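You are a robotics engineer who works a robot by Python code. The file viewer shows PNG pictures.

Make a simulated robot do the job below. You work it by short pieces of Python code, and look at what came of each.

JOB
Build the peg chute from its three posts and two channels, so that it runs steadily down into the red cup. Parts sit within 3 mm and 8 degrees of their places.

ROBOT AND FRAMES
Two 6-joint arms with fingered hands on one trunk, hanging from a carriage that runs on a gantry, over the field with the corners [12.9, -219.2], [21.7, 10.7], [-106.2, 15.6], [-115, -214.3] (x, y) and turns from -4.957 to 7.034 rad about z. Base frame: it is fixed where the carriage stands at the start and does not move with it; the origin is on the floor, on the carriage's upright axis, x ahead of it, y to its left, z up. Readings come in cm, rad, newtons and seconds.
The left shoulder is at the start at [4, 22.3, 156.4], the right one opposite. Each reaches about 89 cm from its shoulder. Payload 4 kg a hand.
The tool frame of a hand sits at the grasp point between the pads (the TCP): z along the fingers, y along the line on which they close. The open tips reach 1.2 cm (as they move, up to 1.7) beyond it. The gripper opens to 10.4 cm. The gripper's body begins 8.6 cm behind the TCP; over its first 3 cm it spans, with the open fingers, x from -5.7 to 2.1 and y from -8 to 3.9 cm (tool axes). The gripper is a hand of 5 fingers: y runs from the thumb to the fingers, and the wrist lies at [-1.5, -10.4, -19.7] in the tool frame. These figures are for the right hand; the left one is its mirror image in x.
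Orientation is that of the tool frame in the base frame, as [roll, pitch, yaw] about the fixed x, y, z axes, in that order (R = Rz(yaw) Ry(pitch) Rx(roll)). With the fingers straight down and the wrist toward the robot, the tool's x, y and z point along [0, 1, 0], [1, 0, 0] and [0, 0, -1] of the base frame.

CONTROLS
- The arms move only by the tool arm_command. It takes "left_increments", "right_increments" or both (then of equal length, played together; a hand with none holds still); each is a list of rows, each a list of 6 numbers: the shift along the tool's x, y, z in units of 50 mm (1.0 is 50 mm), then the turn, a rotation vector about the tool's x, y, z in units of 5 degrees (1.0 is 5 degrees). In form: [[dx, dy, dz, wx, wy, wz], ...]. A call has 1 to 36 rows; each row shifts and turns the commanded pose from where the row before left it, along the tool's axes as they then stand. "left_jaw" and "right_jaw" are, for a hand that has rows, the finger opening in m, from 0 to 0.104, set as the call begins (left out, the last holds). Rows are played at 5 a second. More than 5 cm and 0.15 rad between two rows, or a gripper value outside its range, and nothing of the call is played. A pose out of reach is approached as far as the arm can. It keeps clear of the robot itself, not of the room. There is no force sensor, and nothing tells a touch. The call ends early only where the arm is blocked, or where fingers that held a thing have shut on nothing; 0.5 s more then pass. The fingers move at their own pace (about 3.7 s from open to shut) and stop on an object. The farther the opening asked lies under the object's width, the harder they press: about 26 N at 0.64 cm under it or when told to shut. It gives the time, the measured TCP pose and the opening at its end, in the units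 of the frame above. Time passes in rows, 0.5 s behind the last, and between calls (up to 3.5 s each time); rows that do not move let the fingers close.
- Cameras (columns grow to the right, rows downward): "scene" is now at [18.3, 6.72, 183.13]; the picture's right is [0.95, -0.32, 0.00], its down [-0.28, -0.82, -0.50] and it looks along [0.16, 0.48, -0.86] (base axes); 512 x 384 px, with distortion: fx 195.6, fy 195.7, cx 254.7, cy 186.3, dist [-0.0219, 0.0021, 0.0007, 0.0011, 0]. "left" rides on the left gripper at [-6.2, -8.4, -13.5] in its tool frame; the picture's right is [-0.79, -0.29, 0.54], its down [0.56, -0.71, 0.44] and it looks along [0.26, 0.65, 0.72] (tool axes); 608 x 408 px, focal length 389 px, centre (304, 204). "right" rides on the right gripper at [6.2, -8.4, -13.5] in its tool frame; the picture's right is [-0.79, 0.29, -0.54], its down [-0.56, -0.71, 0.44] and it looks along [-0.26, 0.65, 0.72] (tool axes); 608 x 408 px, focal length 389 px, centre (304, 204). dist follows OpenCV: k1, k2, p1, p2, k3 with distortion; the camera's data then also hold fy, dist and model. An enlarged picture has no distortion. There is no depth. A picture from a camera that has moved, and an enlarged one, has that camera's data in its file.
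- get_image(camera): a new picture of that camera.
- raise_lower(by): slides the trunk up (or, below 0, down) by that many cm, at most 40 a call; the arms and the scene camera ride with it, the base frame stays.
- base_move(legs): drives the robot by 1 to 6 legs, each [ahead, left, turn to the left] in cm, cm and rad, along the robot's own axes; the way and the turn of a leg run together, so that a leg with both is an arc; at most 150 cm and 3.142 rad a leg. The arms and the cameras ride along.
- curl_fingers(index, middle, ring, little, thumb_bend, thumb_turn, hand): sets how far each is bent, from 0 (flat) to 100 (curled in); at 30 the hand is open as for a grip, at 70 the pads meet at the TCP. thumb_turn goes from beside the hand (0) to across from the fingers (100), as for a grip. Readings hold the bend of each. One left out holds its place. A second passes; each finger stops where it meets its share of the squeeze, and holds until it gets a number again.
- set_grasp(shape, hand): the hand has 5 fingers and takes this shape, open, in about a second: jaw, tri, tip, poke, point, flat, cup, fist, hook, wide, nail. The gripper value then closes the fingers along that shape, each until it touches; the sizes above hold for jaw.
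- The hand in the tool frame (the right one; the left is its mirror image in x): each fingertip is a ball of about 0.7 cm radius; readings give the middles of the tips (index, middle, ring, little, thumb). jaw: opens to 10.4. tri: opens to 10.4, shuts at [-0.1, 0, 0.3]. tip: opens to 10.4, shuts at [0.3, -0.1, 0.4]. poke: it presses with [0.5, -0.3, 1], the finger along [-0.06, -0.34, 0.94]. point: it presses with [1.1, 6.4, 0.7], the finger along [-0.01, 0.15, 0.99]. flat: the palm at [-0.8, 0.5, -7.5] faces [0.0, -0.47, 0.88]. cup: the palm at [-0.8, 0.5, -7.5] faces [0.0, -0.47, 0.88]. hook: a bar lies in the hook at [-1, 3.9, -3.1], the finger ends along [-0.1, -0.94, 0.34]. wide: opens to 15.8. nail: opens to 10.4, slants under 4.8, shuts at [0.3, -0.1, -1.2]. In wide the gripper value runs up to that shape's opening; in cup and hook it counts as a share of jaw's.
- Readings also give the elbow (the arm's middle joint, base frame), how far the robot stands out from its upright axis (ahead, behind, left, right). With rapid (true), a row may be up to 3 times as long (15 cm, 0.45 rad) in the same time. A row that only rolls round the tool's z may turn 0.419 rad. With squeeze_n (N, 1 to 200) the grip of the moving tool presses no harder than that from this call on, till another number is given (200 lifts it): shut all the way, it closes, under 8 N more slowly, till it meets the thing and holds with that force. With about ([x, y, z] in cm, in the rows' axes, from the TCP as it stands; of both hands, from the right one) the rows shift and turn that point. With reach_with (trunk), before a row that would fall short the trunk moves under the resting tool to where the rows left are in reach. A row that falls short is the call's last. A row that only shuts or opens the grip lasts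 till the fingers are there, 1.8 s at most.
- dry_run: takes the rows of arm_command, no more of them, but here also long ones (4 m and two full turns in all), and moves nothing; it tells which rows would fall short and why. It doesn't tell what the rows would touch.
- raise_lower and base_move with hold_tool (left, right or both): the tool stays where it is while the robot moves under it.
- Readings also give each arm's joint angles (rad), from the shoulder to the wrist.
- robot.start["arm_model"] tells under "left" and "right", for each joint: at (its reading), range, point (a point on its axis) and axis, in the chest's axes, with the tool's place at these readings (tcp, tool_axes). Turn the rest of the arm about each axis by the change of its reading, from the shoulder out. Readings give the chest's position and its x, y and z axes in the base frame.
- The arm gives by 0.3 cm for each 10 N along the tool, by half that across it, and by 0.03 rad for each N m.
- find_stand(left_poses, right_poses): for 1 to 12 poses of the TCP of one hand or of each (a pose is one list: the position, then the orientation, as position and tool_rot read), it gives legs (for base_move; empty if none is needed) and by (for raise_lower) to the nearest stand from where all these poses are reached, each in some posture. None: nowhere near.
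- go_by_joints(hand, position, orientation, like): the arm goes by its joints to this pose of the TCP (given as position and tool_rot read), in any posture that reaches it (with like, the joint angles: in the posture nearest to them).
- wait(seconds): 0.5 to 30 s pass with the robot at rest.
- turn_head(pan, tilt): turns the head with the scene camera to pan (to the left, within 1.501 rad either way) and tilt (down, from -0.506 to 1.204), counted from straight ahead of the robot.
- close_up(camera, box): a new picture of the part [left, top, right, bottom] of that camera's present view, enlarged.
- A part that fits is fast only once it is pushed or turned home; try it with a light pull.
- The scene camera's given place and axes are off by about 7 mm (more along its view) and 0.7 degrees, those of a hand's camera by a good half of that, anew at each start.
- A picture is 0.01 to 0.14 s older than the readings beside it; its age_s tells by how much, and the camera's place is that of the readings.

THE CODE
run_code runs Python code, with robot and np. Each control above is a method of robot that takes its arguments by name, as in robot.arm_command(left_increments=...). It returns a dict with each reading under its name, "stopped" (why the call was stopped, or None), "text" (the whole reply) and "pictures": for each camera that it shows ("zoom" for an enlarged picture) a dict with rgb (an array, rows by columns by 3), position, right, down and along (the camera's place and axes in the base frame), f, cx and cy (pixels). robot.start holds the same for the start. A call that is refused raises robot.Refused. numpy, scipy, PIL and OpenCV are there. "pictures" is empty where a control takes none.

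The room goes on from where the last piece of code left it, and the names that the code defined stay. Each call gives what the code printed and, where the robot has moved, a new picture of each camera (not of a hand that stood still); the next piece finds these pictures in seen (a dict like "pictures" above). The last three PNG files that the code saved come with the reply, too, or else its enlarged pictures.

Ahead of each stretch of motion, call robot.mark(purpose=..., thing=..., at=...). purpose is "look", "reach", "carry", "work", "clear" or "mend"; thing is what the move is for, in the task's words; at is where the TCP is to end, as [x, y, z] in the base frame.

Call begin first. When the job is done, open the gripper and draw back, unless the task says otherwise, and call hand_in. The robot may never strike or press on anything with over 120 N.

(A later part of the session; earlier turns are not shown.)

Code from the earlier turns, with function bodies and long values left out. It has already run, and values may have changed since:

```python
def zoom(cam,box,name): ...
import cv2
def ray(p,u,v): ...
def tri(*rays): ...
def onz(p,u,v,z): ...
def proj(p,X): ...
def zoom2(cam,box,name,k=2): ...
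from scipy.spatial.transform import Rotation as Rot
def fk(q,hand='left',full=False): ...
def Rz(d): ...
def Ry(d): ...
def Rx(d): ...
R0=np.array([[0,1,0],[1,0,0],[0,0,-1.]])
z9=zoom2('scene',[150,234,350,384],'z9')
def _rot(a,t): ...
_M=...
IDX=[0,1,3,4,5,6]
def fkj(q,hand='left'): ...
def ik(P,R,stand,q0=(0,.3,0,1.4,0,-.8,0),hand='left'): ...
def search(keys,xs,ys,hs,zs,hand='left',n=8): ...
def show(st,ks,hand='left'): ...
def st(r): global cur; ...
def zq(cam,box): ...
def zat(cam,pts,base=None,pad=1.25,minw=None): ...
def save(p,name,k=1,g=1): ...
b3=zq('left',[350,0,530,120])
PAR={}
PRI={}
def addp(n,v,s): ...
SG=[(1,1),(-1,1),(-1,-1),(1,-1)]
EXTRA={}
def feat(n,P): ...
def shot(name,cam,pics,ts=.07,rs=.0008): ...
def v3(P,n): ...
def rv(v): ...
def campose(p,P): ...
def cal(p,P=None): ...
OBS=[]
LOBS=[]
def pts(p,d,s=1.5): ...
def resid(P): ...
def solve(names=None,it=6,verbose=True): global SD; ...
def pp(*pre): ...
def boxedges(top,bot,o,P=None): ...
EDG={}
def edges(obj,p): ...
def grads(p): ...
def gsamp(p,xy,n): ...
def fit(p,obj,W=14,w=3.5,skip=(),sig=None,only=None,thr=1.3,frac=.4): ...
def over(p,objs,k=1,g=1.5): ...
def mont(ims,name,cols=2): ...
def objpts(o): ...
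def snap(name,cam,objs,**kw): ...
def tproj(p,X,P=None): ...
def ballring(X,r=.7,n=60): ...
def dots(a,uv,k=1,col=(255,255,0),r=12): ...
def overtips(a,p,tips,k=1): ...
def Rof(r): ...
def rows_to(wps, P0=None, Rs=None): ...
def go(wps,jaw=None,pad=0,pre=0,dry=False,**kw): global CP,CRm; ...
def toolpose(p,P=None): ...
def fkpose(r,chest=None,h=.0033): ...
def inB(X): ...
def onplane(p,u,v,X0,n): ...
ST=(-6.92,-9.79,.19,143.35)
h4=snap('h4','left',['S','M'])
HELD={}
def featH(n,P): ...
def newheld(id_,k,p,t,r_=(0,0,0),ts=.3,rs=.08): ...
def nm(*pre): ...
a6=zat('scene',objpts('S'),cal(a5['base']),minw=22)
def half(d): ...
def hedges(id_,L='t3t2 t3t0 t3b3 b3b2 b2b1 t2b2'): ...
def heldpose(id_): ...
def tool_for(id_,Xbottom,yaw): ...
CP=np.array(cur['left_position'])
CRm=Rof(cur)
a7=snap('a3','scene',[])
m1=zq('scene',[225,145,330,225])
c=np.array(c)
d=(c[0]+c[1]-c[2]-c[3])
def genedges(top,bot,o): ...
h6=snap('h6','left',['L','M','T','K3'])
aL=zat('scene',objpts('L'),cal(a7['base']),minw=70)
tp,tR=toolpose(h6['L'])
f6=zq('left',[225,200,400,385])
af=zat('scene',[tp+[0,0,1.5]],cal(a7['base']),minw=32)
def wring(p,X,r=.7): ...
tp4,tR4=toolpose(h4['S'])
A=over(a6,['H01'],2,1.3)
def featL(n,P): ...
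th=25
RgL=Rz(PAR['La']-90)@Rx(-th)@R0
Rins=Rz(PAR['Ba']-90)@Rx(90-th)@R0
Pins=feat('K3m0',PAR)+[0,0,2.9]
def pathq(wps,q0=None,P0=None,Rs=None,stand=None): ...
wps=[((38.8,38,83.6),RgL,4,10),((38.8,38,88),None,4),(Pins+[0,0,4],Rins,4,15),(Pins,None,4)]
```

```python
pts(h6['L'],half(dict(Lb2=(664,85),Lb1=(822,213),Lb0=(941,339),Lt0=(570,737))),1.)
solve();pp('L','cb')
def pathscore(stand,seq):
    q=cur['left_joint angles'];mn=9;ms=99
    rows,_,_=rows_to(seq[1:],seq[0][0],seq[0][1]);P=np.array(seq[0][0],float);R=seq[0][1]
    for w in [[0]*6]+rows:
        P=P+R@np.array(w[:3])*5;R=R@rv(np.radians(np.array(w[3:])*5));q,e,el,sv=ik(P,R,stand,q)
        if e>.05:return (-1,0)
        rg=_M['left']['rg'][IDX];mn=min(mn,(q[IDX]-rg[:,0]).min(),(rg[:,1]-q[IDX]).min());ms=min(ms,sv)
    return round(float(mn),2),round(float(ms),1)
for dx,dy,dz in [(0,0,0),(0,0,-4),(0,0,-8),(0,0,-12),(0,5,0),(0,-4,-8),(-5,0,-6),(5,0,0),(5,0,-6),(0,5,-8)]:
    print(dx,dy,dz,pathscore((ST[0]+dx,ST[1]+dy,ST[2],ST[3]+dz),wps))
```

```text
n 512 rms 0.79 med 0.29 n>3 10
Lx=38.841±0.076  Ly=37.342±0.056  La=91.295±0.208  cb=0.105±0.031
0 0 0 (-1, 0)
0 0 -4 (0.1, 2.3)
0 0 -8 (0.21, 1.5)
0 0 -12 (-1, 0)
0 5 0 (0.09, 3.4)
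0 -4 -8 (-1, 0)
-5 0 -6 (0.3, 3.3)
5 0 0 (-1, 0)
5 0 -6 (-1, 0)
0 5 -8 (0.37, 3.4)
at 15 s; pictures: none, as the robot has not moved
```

```python
shot('a0','scene',[z9])
print('frame foot',[onz(cal(z9),*uv,0).round(1) for uv in [(744,203),(758,245),(776,243),(1000,760)]],'table corners',onz(cal(z9),882,147,82.2),onz(cal(m1),334,35,82.2))
print(tri(ray(cal(z9),882,147),ray(cal(b3),562,52)))
ln=45
RT=Rz(9.5)@Rx(ln)@R0;RM=Rz(-23)@Rx(ln)@R0;RK=Rz(-2)@Rx(ln)@R0
wT=[((48,21.7,94),RT,4,10),((48,21.7,101),None,4),((15.2,22.2,99),RK,6,15),((15.2,22.2,94.5),None,4)]
wM=[((47.8,29.4,88.7),RM,4,10),((47.8,29.4,96),None,4),((23.2,22,94),RK,6,15),((23.2,22,89.4),None,4)]
for dx,dy,dh,dz in [(0,0,0,0),(-6,0,0,0),(-8,0,0,0),(-6,3,0,0),(-8,5,0,0),(-8,5,-8,0),(-5,0,0,-6),(-8,3,0,-4),(-5,0,8,0)]:
    S_=(ST[0]+dx,ST[1]+dy,ST[2]+dh,ST[3]+dz);print(dx,dy,dh,dz,pathscore(S_,wps),pathscore(S_,wT),pathscore(S_,wM))
```

```text
frame foot [array([56.9, 14.3,  0. ]), array([56.3,  7.6,  0. ]), array([59.3,  6.9,  0. ]), array([ 60.2, -60.3,   0. ])] table corners [54.439 11.082 82.2  ] [56.295 60.4   82.2  ]
(array([54.47, 11.12, 82.22]), [0.05, 0.05])
0 0 0 0 (-1, 0) (-1, 0) (0.12, 4.3)
-6 0 0 0 (0.07, 1.9) (0.01, 4.8) (0.15, 3.5)
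-8 0 0 0 (-1, 0) (0.03, 5.1) (0.16, 3.1)
-6 3 0 0 (0.14, 4.0) (-1, 0) (0.05, 3.5)
-8 5 0 0 (0.19, 3.9) (-1, 0) (0.01, 3.2)
-8 5 -8 0 (0.08, 2.7) (-1, 0) (0.11, 4.1)
-5 0 0 -6 (0.3, 3.3) (-1, 0) (0.04, 5.8)
-8 3 0 -4 (0.34, 4.4) (-1, 0) (-1, 0)
-5 0 8 0 (-1, 0) (-1, 0) (0.02, 2.8)
at 15 s; pictures: none, as the robot has not moved
```

```python
robot.mark(purpose='mend',thing='short post',at=[38.8,38,83.6])
c0=np.array(cur['chest position']);r=st(robot.base_move(legs=[[-7,4,0]]))
def resync():
    global CP,CRm,ST
    CP=np.array(cur['left_position']);CRm=Rof(cur);c=cur['chest position'];ax=cur['chest axes'][0];ST=(c[0],c[1],np.degrees(np.arctan2(ax[1],ax[0])),c[2])
resync()
h7=snap('h7','left',['L','M','T','K3'])
for o in ['L','M','T','K3']: fit(h7[o],o,W=24)
RgL=Rz(PAR['La']-90)@Rx(-th)@R0
def graspL():
    ax=Rz(PAR['La'])@[1,0,0];top=feat('Lu',PAR)
    mid=top-.45*ax;mid[2]=PAR['ZT']-PAR['cb']+.74
    return mid-RgL@[1.0,0,.38]
OFF=np.array([.1,-.03,.05])
PgL=graspL();print(PgL)
r=go([(PgL-OFF+[-3,0,5.5],RgL,2,6),(PgL-OFF+[0,0,3.2],RgL,1.5)],jaw=3.8)
h8=snap('h8','left',['L','M','T']);
for o in ['L']: fit(h8[o],o,W=24)
solve();pp('left','ZT','L','h8','cb')
tp,tR=toolpose(h8['L']);print(tp-CP,np.degrees(Rot.from_matrix(tR@CRm.T).as_rotvec()))
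mont([over(h7['L'],['L']),over(h8['L'],['L'])],'m')
```

```text
stopped None | pos [22.87, 44.13, 90.94] rot [-3.139, -0.002, 1.31] w 4.0 
 q [-0.426, 0.915, 0.0, 1.744, 0.988, -0.618, -0.202] bend [54.0, 54.0, 95.0, 96.0, 55.0, 100.0] 
 tips [[-0.78, 2.72, 0.48], [1.0, 2.72, 0.4], [2.65, -0.68, -5.5], [4.16, -0.87, -6.23], [0.08, -2.84, 0.31]] 
 base [-13.93, -5.47, 0.001] [-13.94, -5.8, 143.29]
L h7 shift [ 4. -5.] 5/5; M h7 shift [0. 0.] 5/5; K3 h7 shift [ 3. -6.] 4/4; [38.826 37.997 83.737]
stopped None | pos [38.61, 37.76, 87.11] rot [3.141, 0.44, 1.589] w 3.82 
 q [0.286, 0.52, 0.0, 1.059, 1.145, -0.904, -0.361] bend [55.0, 55.0, 95.0, 96.0, 55.0, 100.0] 
 tips [[-0.87, 2.66, 0.43], [0.92, 2.61, 0.46], [2.65, -0.68, -5.5], [4.16, -0.87, -6.23], [0.0, -2.68, 0.29]] 
 base [-13.95, -5.46, 0.001] [-13.99, -5.77, 143.29]
 rows 11 cmd [38.726 38.027 86.887] err [-0.116 -0.267  0.223] deg [-0.209 -0.035 -0.237]
L h8 shift [4. 5.] 5/7; n 550 rms 0.82 med 0.27 n>3 11
left_t0=0.395±0.056  left_r0=-0.007±0.001  left_t1=-0.221±0.058  left_r1=0.005±0.001  left_t2=0.915±0.103  left_r2=0.002±0.002  ZT=82.322±0.108  Lx=38.782±0.072  Ly=37.300±0.051  La=91.410±0.163  cb=0.061±0.022  h8_t0=0.004±0.038  h8_r0=-0.000±0.001  h8_t1=-0.008±0.042  h8_r1=-0.000±0.001  h8_t2=0.052±0.041  h8_r2=-0.000±0.001
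[ 0.007 -0.256  0.272] [-0.039 -0.15  -0.299]
at 19 s; pictures: scene, right, left, m.png
```

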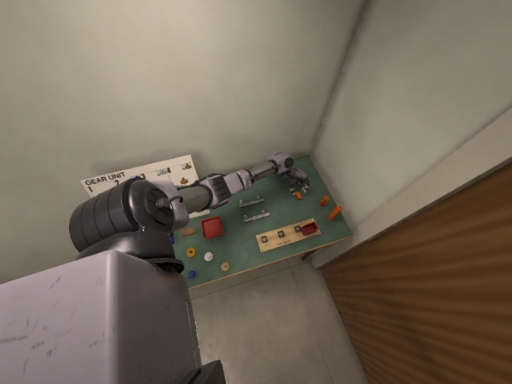

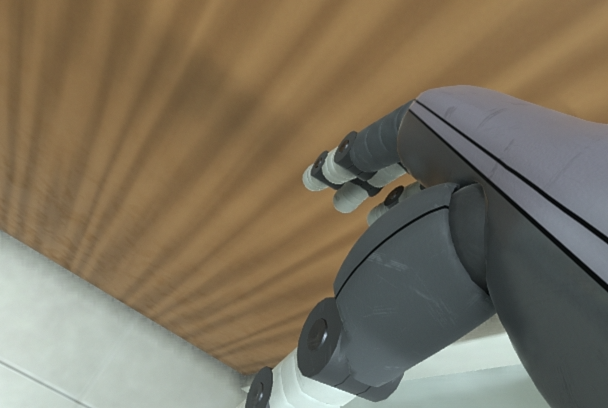

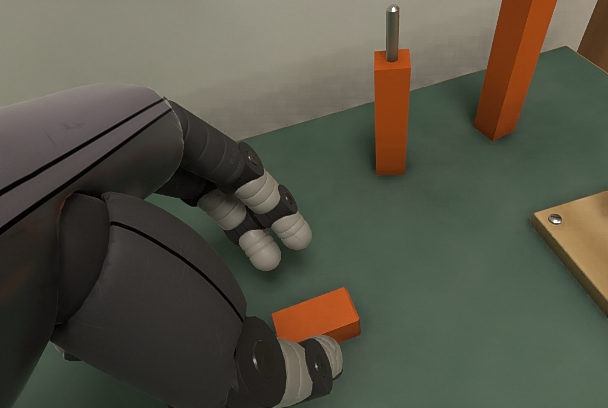

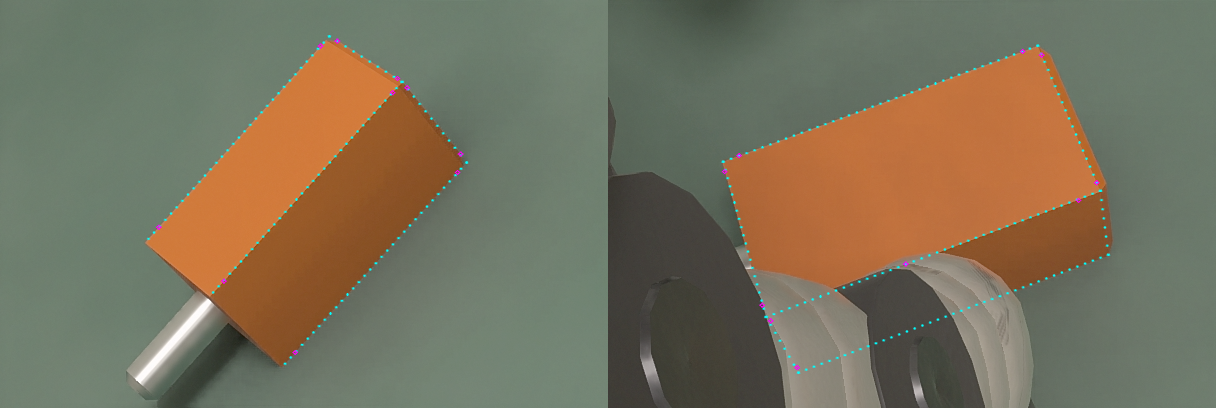

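```python
LOBS[:]=[l for l in LOBS if not(l[0] is h7['L'] and l[1].startswith('Lb') and l[2].startswith('Lb')) and not (l[0] is h8['L'] and l[1]=='Lt0')]
pts(h7['L'],dict(Lt2=(146,243),Lt1=(210,294),Lt0=(281,366)),1.)
for o in 'MT': fit(h8[o],o,W=10)
solve();pp('left','ZT','L','h8','cb')
def sync(p):
    global CP,CRm
    tp,tR=toolpose(p);print('sync',tp-CP,np.degrees(Rot.from_matrix(tR@CRm.T).as_rotvec()));CP,CRm=tp,tR
sync(h8['L'])
RgL=Rz(PAR['La']-90)@Rx(-th)@R0;PgL=graspL();print(PgL)
robot.mark(purpose='mend',thing='short post',at=list(PgL))
r=go([(PgL+[0,0,2],RgL,1.5),(PgL,RgL,.7)])
h9=snap('h9','left',['L','M','T'])
for o in 'LMT': fit(h9[o],o,W=24)
solve();pp('left','ZT','L','h9','cb');sync(h9['L'])
for i in (0,1,4): print(Rz(-PAR['La'])@(CP+CRm@cur['left_fingertips'][i]-feat('Lu',PAR)))
a8=snap('a8','scene',['L'],minw=40)
mont([over(h9['L'],['L']),over(a8['L'],['L'])],'m')
```

```text
M h8 shift [ 3. -1.] 7/7; T h8 shift [2. 0.] 5/5; n 574 rms 0.76 med 0.27 n>3 10
left_t0=0.369±0.055  left_r0=-0.006±0.001  left_t1=-0.217±0.057  left_r1=0.006±0.001  left_t2=0.929±0.102  left_r2=0.003±0.002  ZT=82.334±0.106  Lx=38.840±0.071  Ly=37.322±0.051  La=91.300±0.148  cb=0.109±0.019  h8_t0=0.043±0.034  h8_r0=0.000±0.001  h8_t1=0.005±0.041  h8_r1=-0.000±0.001  h8_t2=-0.005±0.034  h8_r2=-0.001±0.001
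sync [ 0.049 -0.248  0.216] [-0.068 -0.162 -0.28 ]
[38.825 37.979 83.732]
stopped None | pos [38.77, 38.03, 83.8] rot [3.14, 0.439, 1.599] w 3.82 
 q [0.374, 0.485, 0.0, 0.841, 1.203, -0.857, -0.529] bend [55.0, 55.0, 95.0, 96.0, 55.0, 100.0] 
 tips [[-0.87, 2.66, 0.43], [0.92, 2.61, 0.46], [2.65, -0.68, -5.5], [4.16, -0.87, -6.23], [0.0, -2.68, 0.29]] 
 base [-13.96, -5.46, 0.001] [-13.98, -5.78, 143.29]
 rows 4 cmd [38.825 37.979 83.732] err [-0.055  0.051  0.068] deg [-0.151 -0.087  0.355]
L h9 shift [-1.  6.] 7/7; M h9 shift [-1.  3.] 3/3; T h9 shift [0. 1.] 5/5; n 604 rms 0.75 med 0.28 n>3 10
left_t0=0.379±0.051  left_r0=-0.006±0.001  left_t1=-0.216±0.054  left_r1=0.006±0.001  left_t2=0.940±0.099  left_r2=0.004±0.001  ZT=82.318±0.101  Lx=38.830±0.069  Ly=37.318±0.048  La=91.297±0.126  cb=0.101±0.017  h9_t0=0.035±0.031  h9_r0=0.000±0.001  h9_t1=-0.025±0.036  h9_r1=0.000±0.001  h9_t2=0.012±0.033  h9_r2=-0.000±0.001
sync [-0.057  0.054  0.034] [-0.014 -0.131  0.249]
[-2.096 -2.618  0.632]
[-0.486 -2.563 -0.152]
[-1.272  2.725  0.379]
at 20 s; pictures: scene, left, m.png
```

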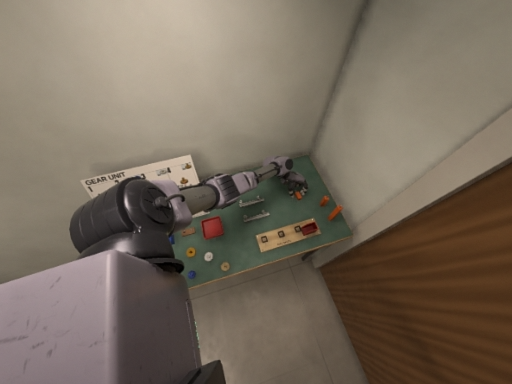

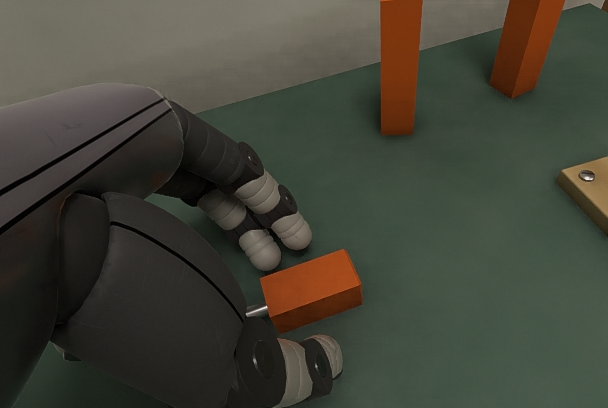

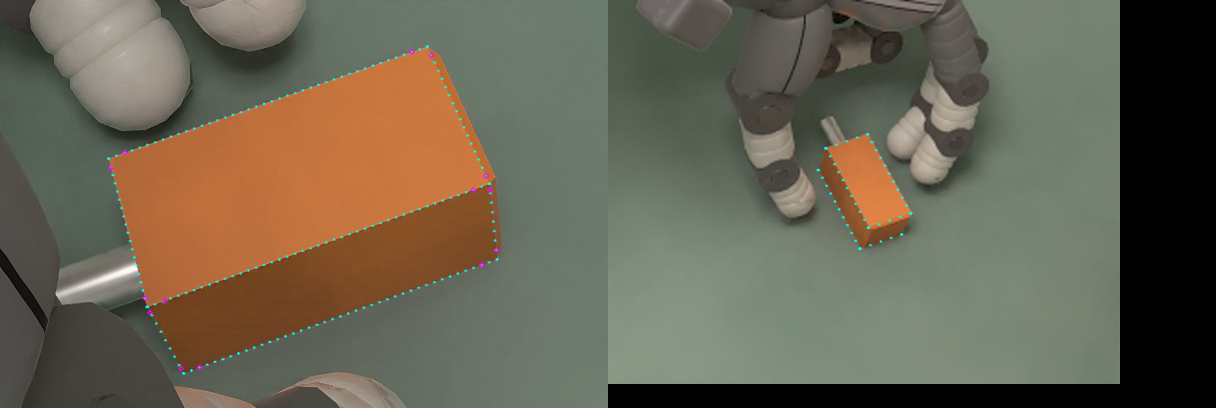

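```python
r=go([],jaw=1.4,pad=3,squeeze_n=7)
def heldsnap(name,k,t,R,box=(235,225,385,345),W=10,w=4,**kw):
    g=zq('left',box);shot(name,'left',[g]);id_='H%02d'%(len(HELD)+1)
    newheld(id_,k,g,t,Rot.from_matrix(R@R0).as_rotvec());fit(g,id_,W=W,w=w,frac=.3,**kw);solve(nm(id_),verbose=False)
    t2,R2=heldpose(id_);print(id_,'t',t2,'dt',t2-t,'dR',np.degrees(Rot.from_matrix(R2@R.T).as_rotvec()))
    return id_,g
tL=CRm.T@(feat('Lu',PAR)-CP);RL=CRm.T@Rz(PAR['La'])@Ry(90)
i1,g1=heldsnap('h9','S',tL,RL)
r=go([(CP+[0,0,1.0],None,.5)])
i2,g2=heldsnap('h10','S',*heldpose(i1))
a8=snap('a8','scene',['L'],minw=30)
mont([overtips(over(g1,[i1]),g1,[cur['left_fingertips'][i] for i in (0,1,4)]),over(g2,[i2]),over(a8['L'],[i2])],'m')
```

```text
stopped None | pos [38.67, 38.03, 83.83] rot [3.138, 0.437, 1.597] w 1.7 
 q [0.372, 0.487, 0.0, 0.841, 1.201, -0.857, -0.529] bend [66.0, 65.0, 100.0, 100.0, 63.0, 100.0] 
 tips [[-0.7, 1.38, 0.34], [1.05, 1.37, 0.3], [2.69, -0.59, -6.3], [4.25, -0.86, -6.84], [-0.01, -1.53, 0.26]] 
 base [-13.96, -5.46, 0.001] [-13.99, -5.78, 143.29]
 rows 3 cmd [38.768 38.032 83.766] err [-0.098 -0.002  0.064] deg [-0.019 -0.057  0.04 ]
H02 h9 shift [ 8. 10.] 6/7; H02 t [ 1.168 -0.125  0.061] dt [-0.136 -0.175 -0.045] dR [ 0.634  0.185 -0.315]
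stopped None | pos [38.76, 38.34, 84.58] rot [3.138, 0.437, 1.597] w 1.62 
 q [0.349, 0.497, 0.0, 0.901, 1.183, -0.869, -0.48] bend [65.0, 65.0, 100.0, 100.0, 63.0, 100.0] 
 tips [[-0.7, 1.38, 0.34], [1.05, 1.37, 0.3], [2.82, -0.4, -6.65], [4.32, -0.65, -7.02], [-0.03, -1.58, 0.14]] 
 base [-13.96, -5.46, 0.001] [-13.99, -5.77, 143.29]
 rows 2 cmd [38.768 38.032 84.766] err [-0.008  0.308 -0.186] deg [-0.019 -0.057  0.04 ]
H03 h10 shift [-4. 10.] 6/7; H03 t [ 1.174 -0.266 -0.13 ] dt [ 0.006 -0.141 -0.191] dR [0.348 1.436 0.622]
at 23 s; pictures: scene, left, m.png
```

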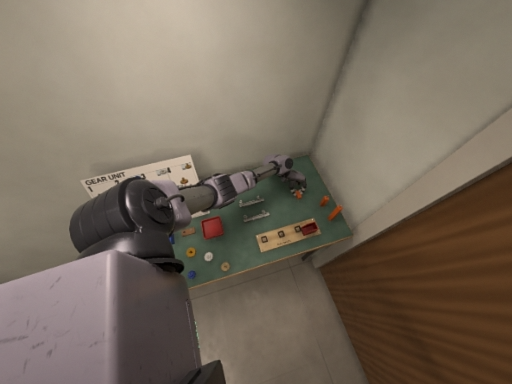

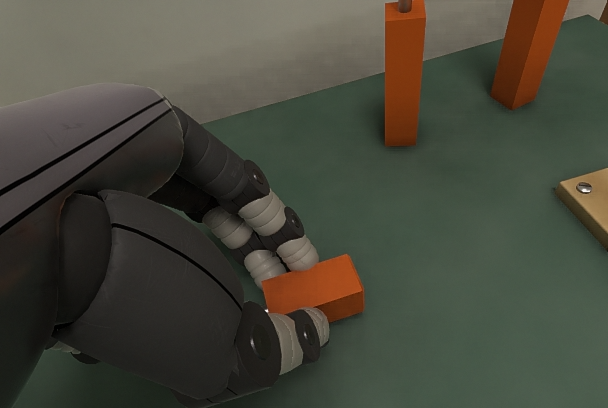

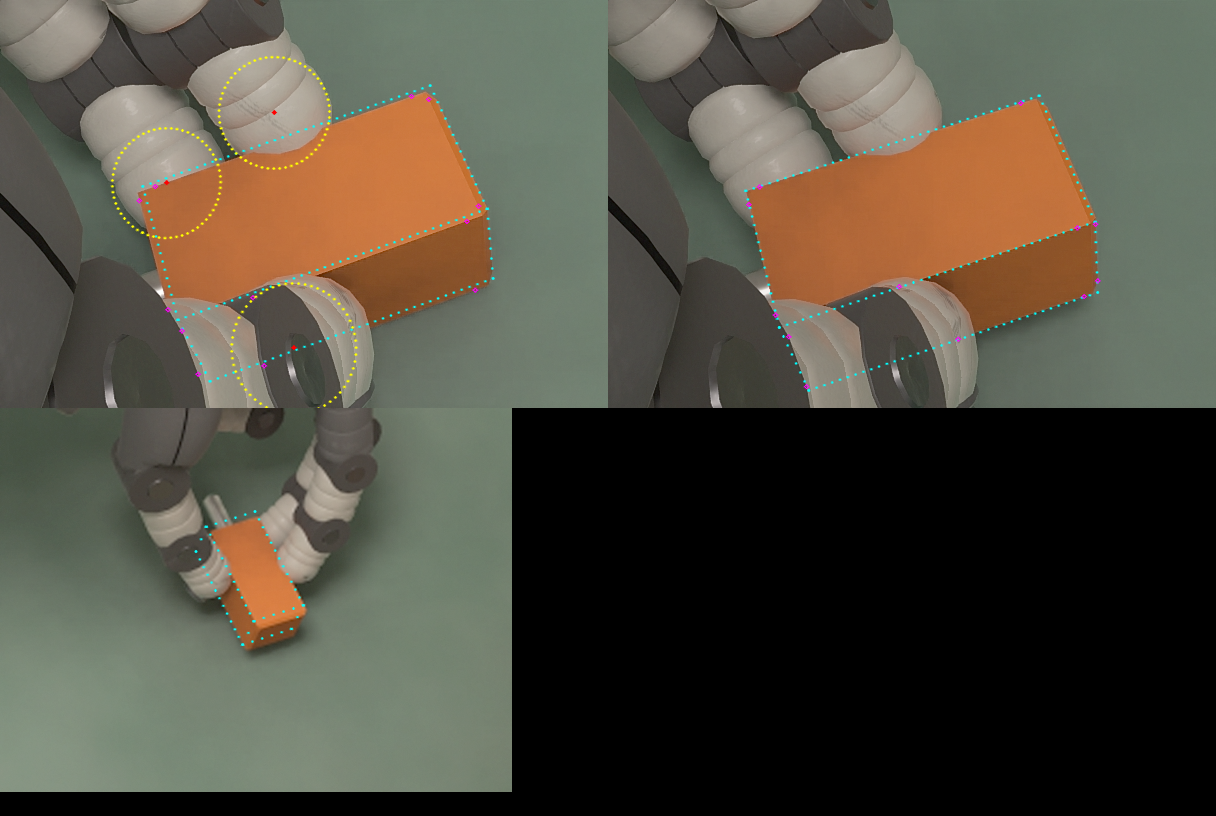

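```python
import inspect
_gs=gsamp
def orange(p):
    if 'om' not in p:
        a=np.asarray(p['rgb']).astype(np.float32)+1;a=cv2.GaussianBlur(a,(0,0),.8)
        m=((a[...,0]>1.7*a[...,1])&(a[...,0]>3*a[...,2])&(a[...,1]>1.25*a[...,2])).astype(np.uint8)
        p['om']=cv2.dilate(m,cv2.getStructuringElement(cv2.MORPH_ELLIPSE,(9,9))).astype(np.float32)
    return p['om']
MASK=None
def gsamp(p,xy,n):
    g=_gs(p,xy,n)
    return g if MASK is None else g*cv2.remap(MASK,xy[...,0].astype(np.float32),xy[...,1].astype(np.float32),cv2.INTER_NEAREST)
_fit=fit
def fit(p,obj,**kw):
    global MASK
    MASK=orange(p) if obj[0] in 'SMTLHP' else kw.pop('mask',None)
    try: _fit(p,obj,**kw)
    finally: MASK=None
h10=snap('h10','left',['M','T'])
for o in 'MT': fit(h10[o],o,W=24)
for i_,g_ in ((i1,g1),(i2,g2)):
    sk=[(f'{i_}b{i}',f'{i_}b{(i+1)%4}') for i in range(4)]
    fit(g_,i_,W=8,w=5,frac=.25,skip=sk)
solve();pp('H02','H03');print(toolpose(g2)[0]-toolpose(g1)[0])
mont([over(g1,[i1]),over(g2,[i2]),over(a8['L'],[i2])],'m');save(g2,'m2',2,1.7)
```

```text
M h10 shift [-6.  0.] 5/5; T h10 shift [-2.  0.] 5/5; H02 h9 shift [-5.  7.] 4/5; H03 h10 shift [0. 0.] 4/5; n 640 rms 0.73 med 0.26 n>3 10
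H02_t0=1.164±0.054  H02_r0=0.892±0.014  H02_t1=-0.139±0.066  H02_r1=-0.873±0.006  H02_t2=0.084±0.092  H02_r2=-1.396±0.009  H03_t0=1.267±0.055  H03_r0=0.889±0.014  H03_t1=-0.170±0.066  H03_r1=-0.842±0.006  H03_t2=0.056±0.092  H03_r2=-1.392±0.009
[0.095 0.154 0.953]
at 23 s; pictures: m.png, m2.png
```

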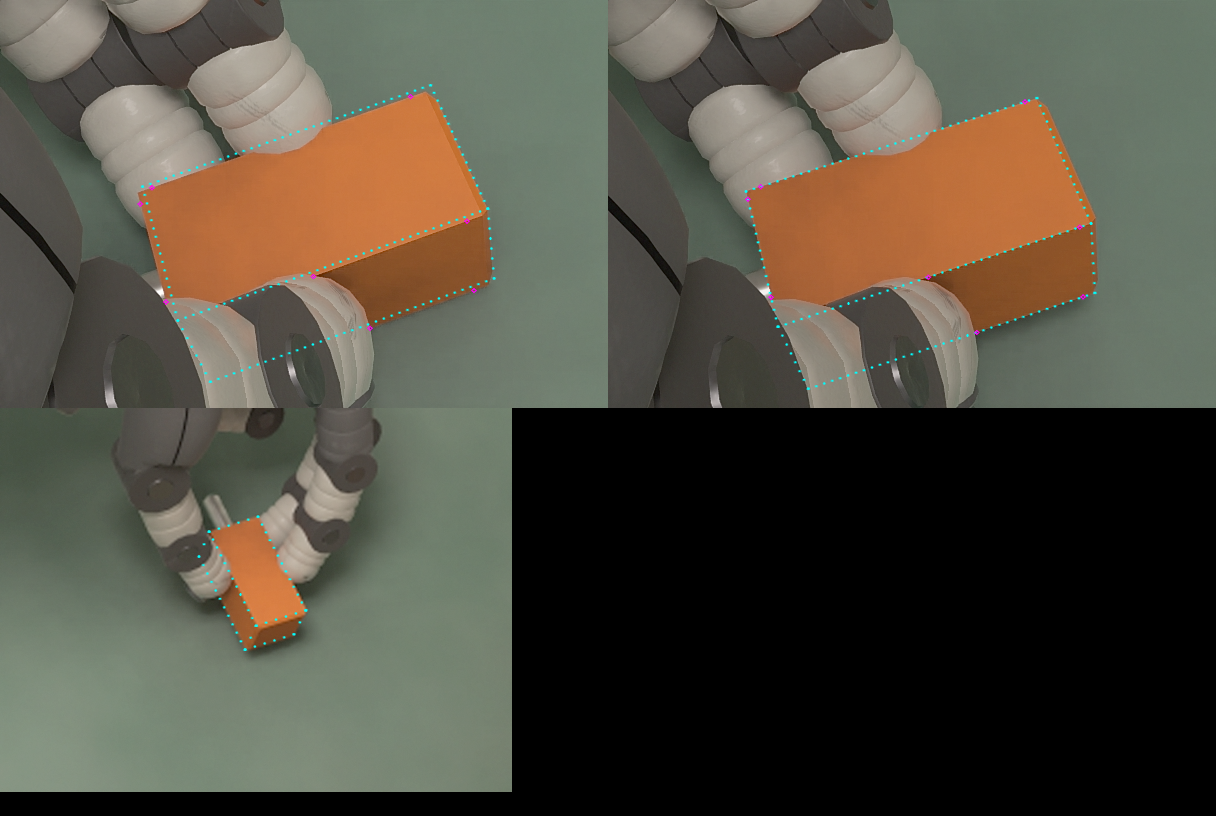

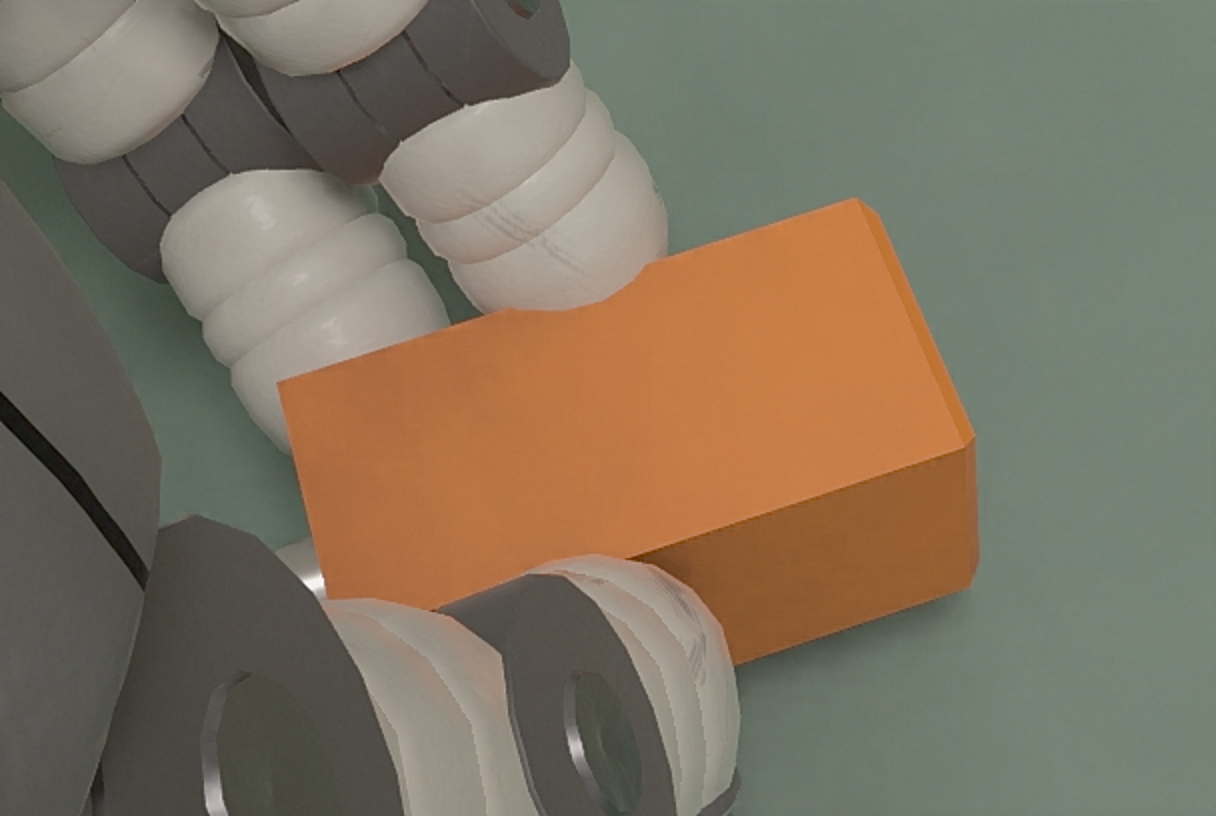

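```python
SP={}
for o in OBS+LOBS: SP.setdefault(o[0]['shot'],(o[0]['position'],o[0]['Rc']))
for o in OBS+LOBS: o[0]['position'],o[0]['Rc']=SP[o[0]['shot']]
_shot=shot
def shot(name,cam,pics,**kw):
    pics=list(pics);_shot(name,cam,pics,**kw)
    for p in pics: p['position'],p['Rc']=SP.setdefault(name,(p['position'],p['Rc']))
def heldsnap(name,k,t,R,box=(235,225,385,345),W=10,w=4,**kw):
    g=zq('left',box);shot(name,'left',[g]);id_='H%02d'%(len(HELD)+1)
    newheld(id_,k,g,t,Rot.from_matrix(R@R0).as_rotvec(),ts=.15,rs=.05);fit(g,id_,W=W,w=w,frac=.25,skip=[(f'{id_}b{i}',f'{id_}b{(i+1)%4}') for i in range(4)],**kw);solve(nm(id_),verbose=False)
    t2,R2=heldpose(id_);print(id_,'t',t2,'dt',t2-t,'dR',np.degrees(Rot.from_matrix(R2@R.T).as_rotvec()))
    return id_,g
pts(g2,half(dict(H03b2=(857,197),H03b1=(965,446),H03b0=(970,588),H03t2=(277,382))),.7)
solve();pp('H01','H02','H03')
r=st(robot.wait(seconds=2))
i3,g3=heldsnap('h11','S',*heldpose(i2))
mont([over(g2,[i2]),over(g3,[i3])],'m')
```

```text
n 648 rms 0.73 med 0.27 n>3 10
H01_t0=0.272±0.050  H01_r0=0.010±0.002  H01_t1=0.014±0.063  H01_r1=-0.002±0.002  H01_t2=-0.243±0.085  H01_r2=-0.086±0.003  H02_t0=1.242±0.055  H02_r0=0.891±0.014  H02_t1=-0.187±0.066  H02_r1=-0.872±0.006  H02_t2=0.065±0.092  H02_r2=-1.397±0.009  H03_t0=1.275±0.050  H03_r0=0.882±0.007  H03_t1=-0.161±0.062  H03_r1=-0.837±0.003  H03_t2=0.063±0.085  H03_r2=-1.399±0.005
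stopped None | pos [38.75, 38.32, 84.56] rot [3.138, 0.437, 1.597] w 1.62 
 q [0.349, 0.497, 0.0, 0.901, 1.185, -0.869, -0.48] bend [65.0, 66.0, 100.0, 100.0, 63.0, 100.0] 
 tips [[-0.7, 1.38, 0.34], [1.05, 1.37, 0.3], [2.82, -0.4, -6.65], [4.32, -0.65, -7.02], [-0.03, -1.58, 0.14]] 
 base [-13.96, -5.46, 0.001] [-13.99, -5.78, 143.29]
H04 h11 shift [ 2. -3.] 4/5; H04 t [ 1.233 -0.207  0.067] dt [-0.042 -0.046  0.004] dR [-0.197 -0.285 -1.321]
at 25 s; pictures: scene, m.png
```

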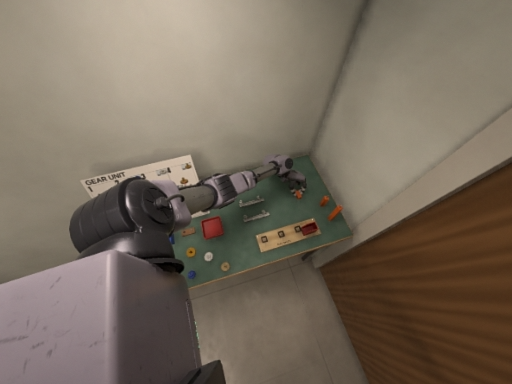

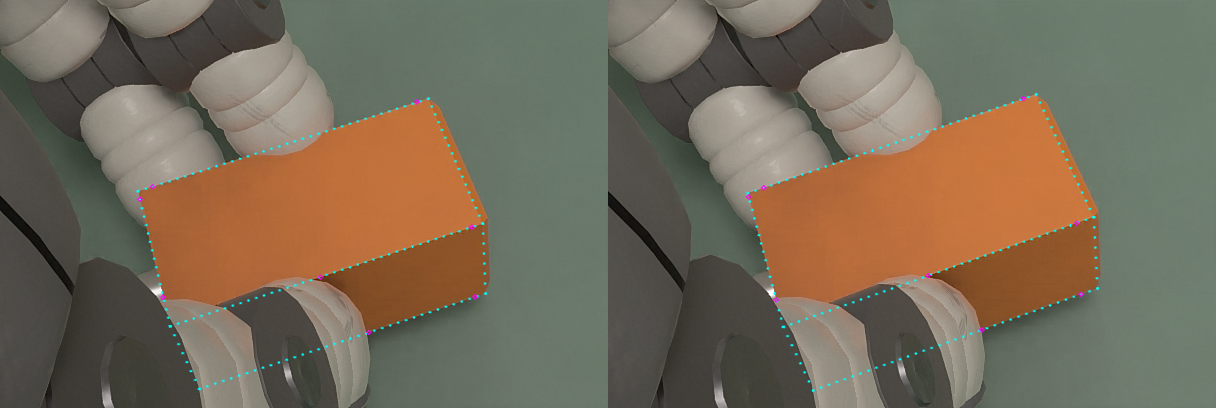

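```python
sync(g2)
def tool_for(id_,Xbottom,Rnear):
    t,R=heldpose(id_);k=HELD[id_][0]
    Rt=min((Rz(PAR['Ba']+a)@R.T for a in (0,90,180,270)),key=lambda M:Rot.from_matrix(M@Rnear.T).magnitude())
    return np.array(Xbottom)-Rt@(t+R@[0,0,-PAR[k+'h']-PAR['cb']]),Rt
K3=feat('K3m0',PAR)
Pt,Rt=tool_for(i3,K3+[0,0,2.1],Rins);print(Pt,np.degrees(Rot.from_matrix(Rt@Rins.T).as_rotvec()))
def slerp(A,B,t): return A@rv(Rot.from_matrix(A.T@B).as_rotvec()*t)
wp=[(CP+[0,-.5,2.5],slerp(CRm,Rt,.05),1.5),((35,32,90),slerp(CRm,Rt,.5),2,7),(Pt+[0,.6,2.6],Rt,2,7),(Pt+[0,0,1.2],Rt,1.5),(Pt,Rt,.7)]
print(pathscore(ST,[(CP,CRm)]+wp));go(wp,dry=True)
robot.mark(purpose='carry',thing='short post',at=list(Pt-[0,0,2.1]))
r=go(wp)
h12=snap('h12','left',['K3','K2'])
i4,g4=heldsnap('h12','S',*heldpose(i3))
a8=snap('a8','scene',['K3'],minw=40)
mont([over(g4,[i4,'K3']),over(h12['K3'],['K3']),over(h12['K2'],['K2']),over(a8['K3'],['K3',i4])],'m')
```

```text
sync [ 0.044  0.258 -0.057] [ 0.09  -0.051 -0.043]
[30.561 21.553 87.923] [ 0.124  1.431 -1.469]
(0.3, 4.4)
23 every row is in reach
left fingertips at the last pose, as now bent (base frame): [[30.6, 20.2, 87.1], [31.2, 20.0, 88.6], [26.0, 22.2, 93.3], [26.3, 22.4, 94.9], [30.9, 23.1, 87.8]]
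stopped None | pos [30.55, 21.37, 88.01] rot [-3.136, -1.102, -0.068] w 1.61 
 q [-0.239, 0.41, 0.0, 1.644, 1.614, -0.737, -2.697] bend [66.0, 65.0, 100.0, 100.0, 63.0, 100.0] 
 tips [[-0.7, 1.38, 0.34], [1.05, 1.37, 0.3], [2.82, -0.4, -6.65], [4.32, -0.65, -7.02], [-0.03, -1.58, 0.14]] 
 base [-13.95, -5.45, 0.001] [-13.98, -5.77, 143.29]
 rows 23 cmd [30.561 21.553 87.923] err [-0.011 -0.183  0.087] deg [ 0.113  0.418 -0.231]
H05 h12 shift [-2.  4.] 4/5; H05 t [ 1.268 -0.194  0.075] dt [0.035 0.013 0.009] dR [-0.523 -0.727  1.612]
at 30 s; pictures: scene, left, m.png
```

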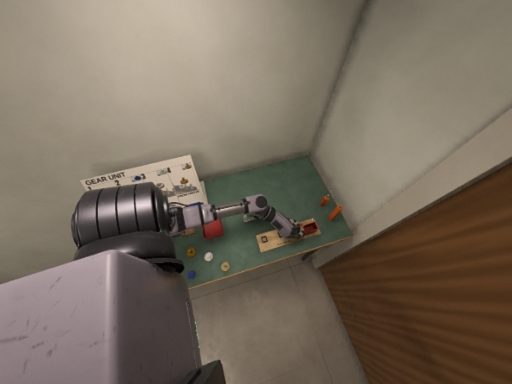

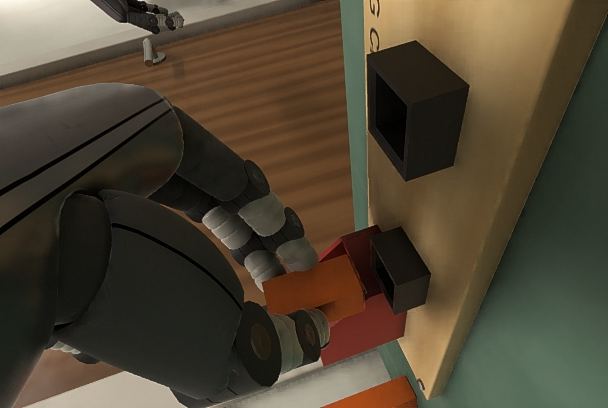

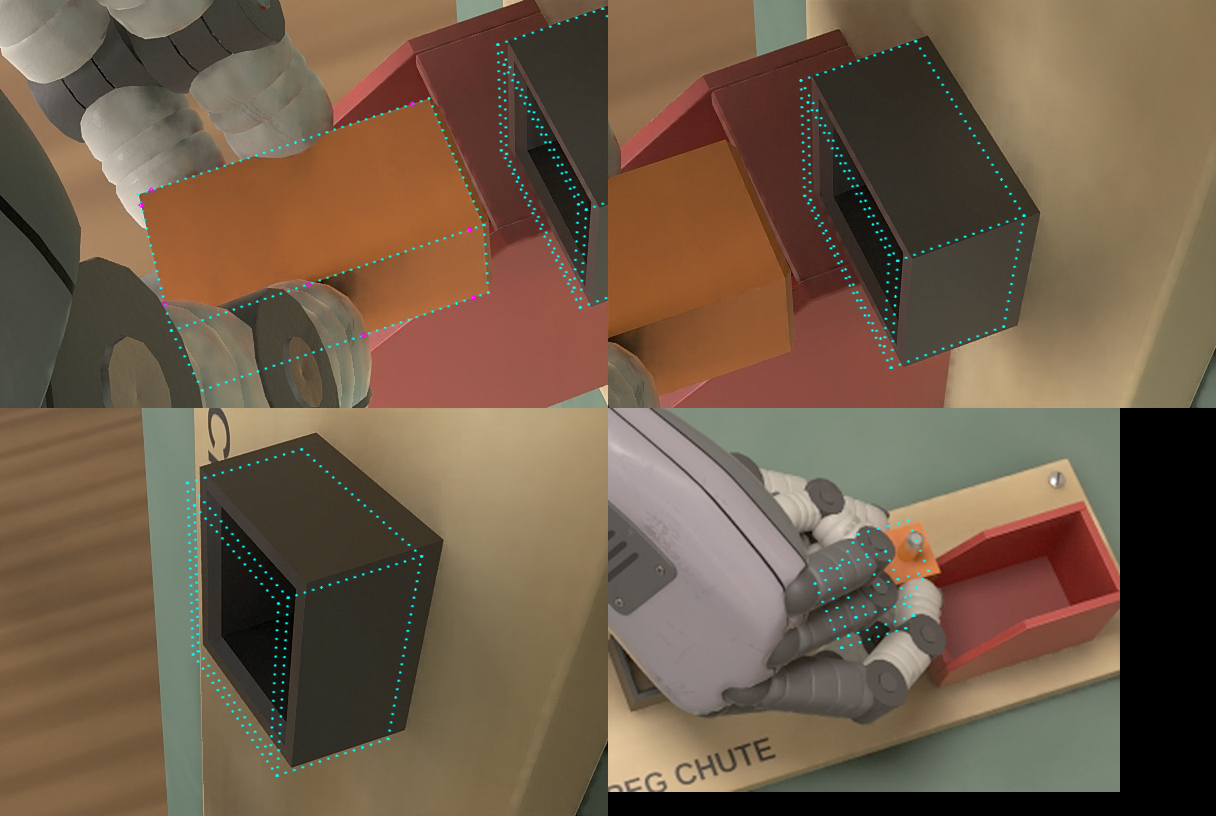

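```python
for o in ['K2','K3']: fit(h12[o],o,W=26,only=[e for e in edges(o,h12[o]) if 'c' not in e[0]],w=5)
solve()
for o in ['K2','K3']: fit(h12[o],o,W=2,only=[e for e in edges(o,h12[o]) if 'c' not in e[0]],w=2)
a9=snap('a8','scene',['M','T','K1','K3'],minw=60)
for o in 'MT': fit(a9[o],o,W=5,w=2)
solve();pp('left','ZT','B','h12','a8')
g4b=zq('left',[255,235,400,335]);shot('h12','left',[g4b]);save(over(g4b,[i4,'K3'],2,1.8),'m1')
a9b=zat('scene',[feat(i4+'u',PAR)],cal(a9['base']),minw=32);shot('a8','scene',[a9b]);A=over(a9b,[],2,1.2);dots(A,proj(cal(a9b),[feat(i4+n,PAR) for n in ('t0','t1','t2','t3','p')]),2,(0,0,255),30);save(A,'m2')
def rel(id_,K):
    t=Rz(-PAR['Ba'])@(feat(id_+'u',PAR)-feat(K+'m0',PAR));b=Rz(-PAR['Ba'])@(feat(id_+'c',PAR)-feat(K+'m0',PAR))
    d=feat(id_+'t0',PAR)-feat(id_+'t1',PAR);yaw=(np.degrees(np.arctan2(d[1],d[0]))-PAR['Ba']+45)%90-45
    print('top',t,'foot',b-[0,0,PAR['cb']],'tilt',np.degrees((t-b)[:2]/(t-b)[2]),'yaw %.2f'%yaw)
rel(i4,'K3');print(proj(cal(a9b),[feat(i4+n,PAR) for n in ('t0','t1','t2','t3','p')])*2+.5)
```

```text
K2 h12 shift [  8. -13.] 6/9; K3 h12 shift [15. -2.] 9/9; n 694 rms 1.38 med 0.27 n>3 18
K2 h12 shift [2. 0.] 9/9; K3 h12 shift [-1.  0.] 9/9; M a8 shift [0. 0.] 9/9; T a8 shift [0. 0.] 9/9; n 736 rms 0.69 med 0.24 n>3 10
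left_t0=0.378±0.039  left_r0=-0.004±0.001  left_t1=-0.119±0.034  left_r1=0.008±0.001  left_t2=1.082±0.059  left_r2=0.006±0.001  ZT=82.183±0.056  Bx=23.161±0.046  By=22.071±0.045  Ba=-2.140±0.064  Bd=7.993±0.016  Bt=0.824±0.023  a8_t0=-0.013±0.059  a8_r0=-0.000±0.001  a8_t1=0.016±0.056  a8_r1=0.000±0.001  a8_t2=-0.014±0.062  a8_r2=-0.000±0.001  h12_t0=0.108±0.047  h12_r0=0.000±0.001  h12_t1=-0.085±0.046  h12_r1=0.001±0.001  h12_t2=-0.006±0.046  h12_r2=-0.001±0.001
top [ 0.176 -0.303  6.213] foot [ 0.129 -0.206  2.408] tilt [ 0.734 -1.493] yaw -1.27
[[547.156 311.156]
 [431.59  342.591]
 [478.084 459.719]
 [594.682 427.608]
 [537.381 349.676]]
at 30 s; pictures: m1.png, m2.png
```

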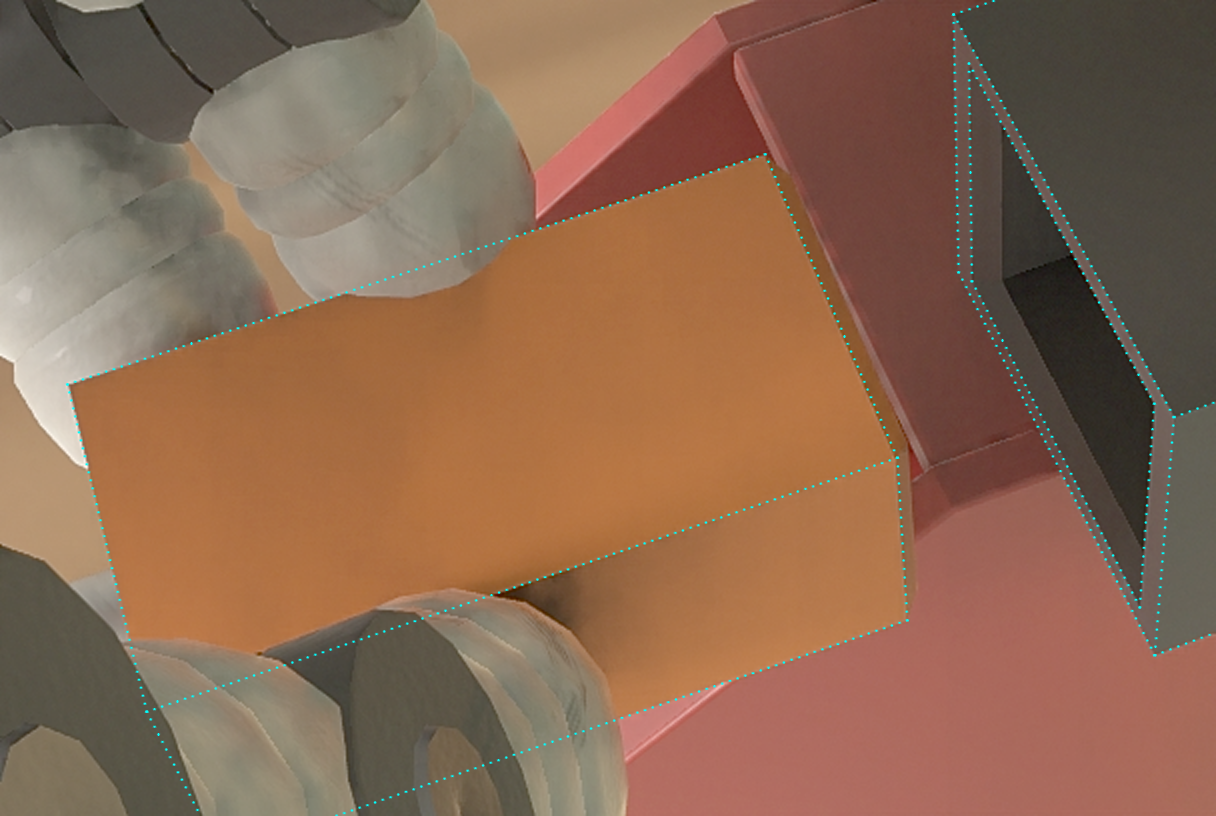

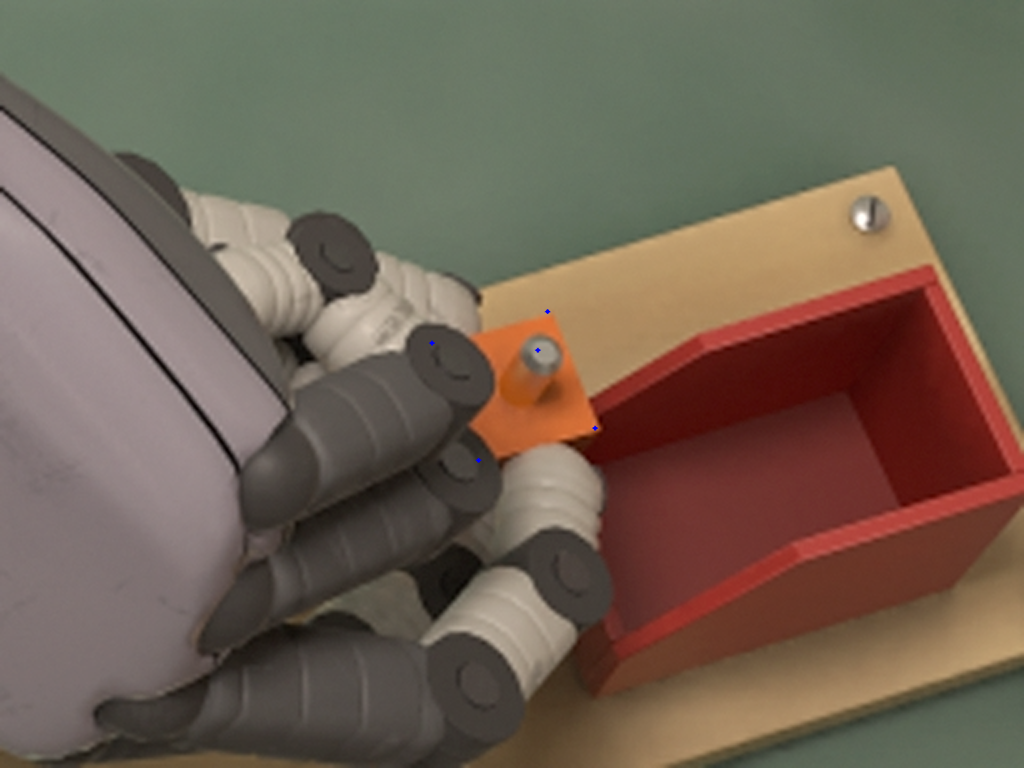

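```python
def near(p,id_,uvs,names=None,s=.7,k=2):
    names=names or [f'{id_}{t}{i}' for t in 'tb' for i in range(4)]
    U=proj(cal(p),[feat(n,PAR) for n in names]);d={}
    for uv in uvs:
        uv=(np.array(uv)+.5)/k-.5;j=np.linalg.norm(U-uv,axis=1).argmin();d[names[j]]=uv
    pts(p,d,s);return d
near(g4b,i4,[(766,154),(897,459),(907,621),(68,384)])
pts(a9b,half({i4+'t0':(553,316),i4+'t3':(599,433),i4+'p':(542,353)}),.8)
solve();rel(i4,'K3');pp(i4)
sync(g4);K3=feat('K3m0',PAR)
Pt,Rt=tool_for(i4,K3+[0,0,1.6],Rins)
r=go([(Pt,Rt,.4)])
def look_ins(name,prev,K,Ks,box=(235,225,385,345)):
    h=snap(name,'left',Ks);id_,g=heldsnap(name,HELD[prev][0],*heldpose(prev),box=box)
    for o in Ks: fit(h[o],o,W=20,only=[e for e in edges(o,h[o]) if 'c' not in e[0]],w=4)
    solve(nm(name+'_',id_),verbose=False)
    for o in Ks: fit(h[o],o,W=2,only=[e for e in edges(o,h[o]) if 'c' not in e[0]],w=2)
    solve(nm(name+'_',id_));rel(id_,K)
    mont([over(g,[id_,K])]+[over(h[o],[o,id_]) for o in Ks],'m')
    return id_,g,h
_nh=newheld
def newheld(id_,k,p,t,r_=(0,0,0),ts=.3,rs=.08): _nh(id_,k,p,t,r_,ts=min(ts,HTS),rs=rs)
HTS=.03
i5,g5_,h13=look_ins('h13',i4,'K3',['K3','K2'])
```

```text
n 750 rms 0.7 med 0.25 n>3 10
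top [ 0.217 -0.331  6.206] foot [ 0.151 -0.216  2.399] tilt [ 1.011 -1.777] yaw -1.36
H05_t0=1.325±0.035  H05_r0=0.893±0.005  H05_t1=-0.148±0.043  H05_r1=-0.854±0.003  H05_t2=0.182±0.053  H05_r2=-1.374±0.004
sync [ 0.026 -0.215  0.187] [ 0.149  0.123 -0.212]
stopped None | pos [30.15, 21.89, 87.2] rot [3.08, -1.119, 0.019] w 1.61 
 q [-0.239, 0.415, 0.0, 1.595, 1.717, -0.717, -2.78] bend [66.0, 66.0, 100.0, 100.0, 63.0, 100.0] 
 tips [[-0.7, 1.38, 0.34], [0.94, 1.25, 0.18], [2.82, -0.4, -6.65], [4.32, -0.65, -7.02], [0.02, -1.57, 0.26]] 
 base [-13.96, -5.45, 0.001] [-13.99, -5.77, 143.29]
 rows 3 cmd [30.404 21.623 87.305] err [-0.254  0.267 -0.105] deg [0.024 0.331 0.131]
H06 h13 shift [ 2. -3.] 4/5; H06 t [ 1.304 -0.178  0.202] dt [-0.02  -0.029  0.02 ] dR [-0.066 -0.158 -1.282]
K3 h13 shift [6. 3.] 8/9; K2 h13 shift [5. 1.] 9/9; K3 h13 shift [0. 0.] 8/9; K2 h13 shift [0. 0.] 9/9; n 792 rms 0.68 med 0.24 n>3 10
top [-0.104  0.099  5.396] foot [-0.131  0.024  1.587] tilt [0.408 1.154] yaw 0.55
at 31 s; pictures: scene, left, m.png
```

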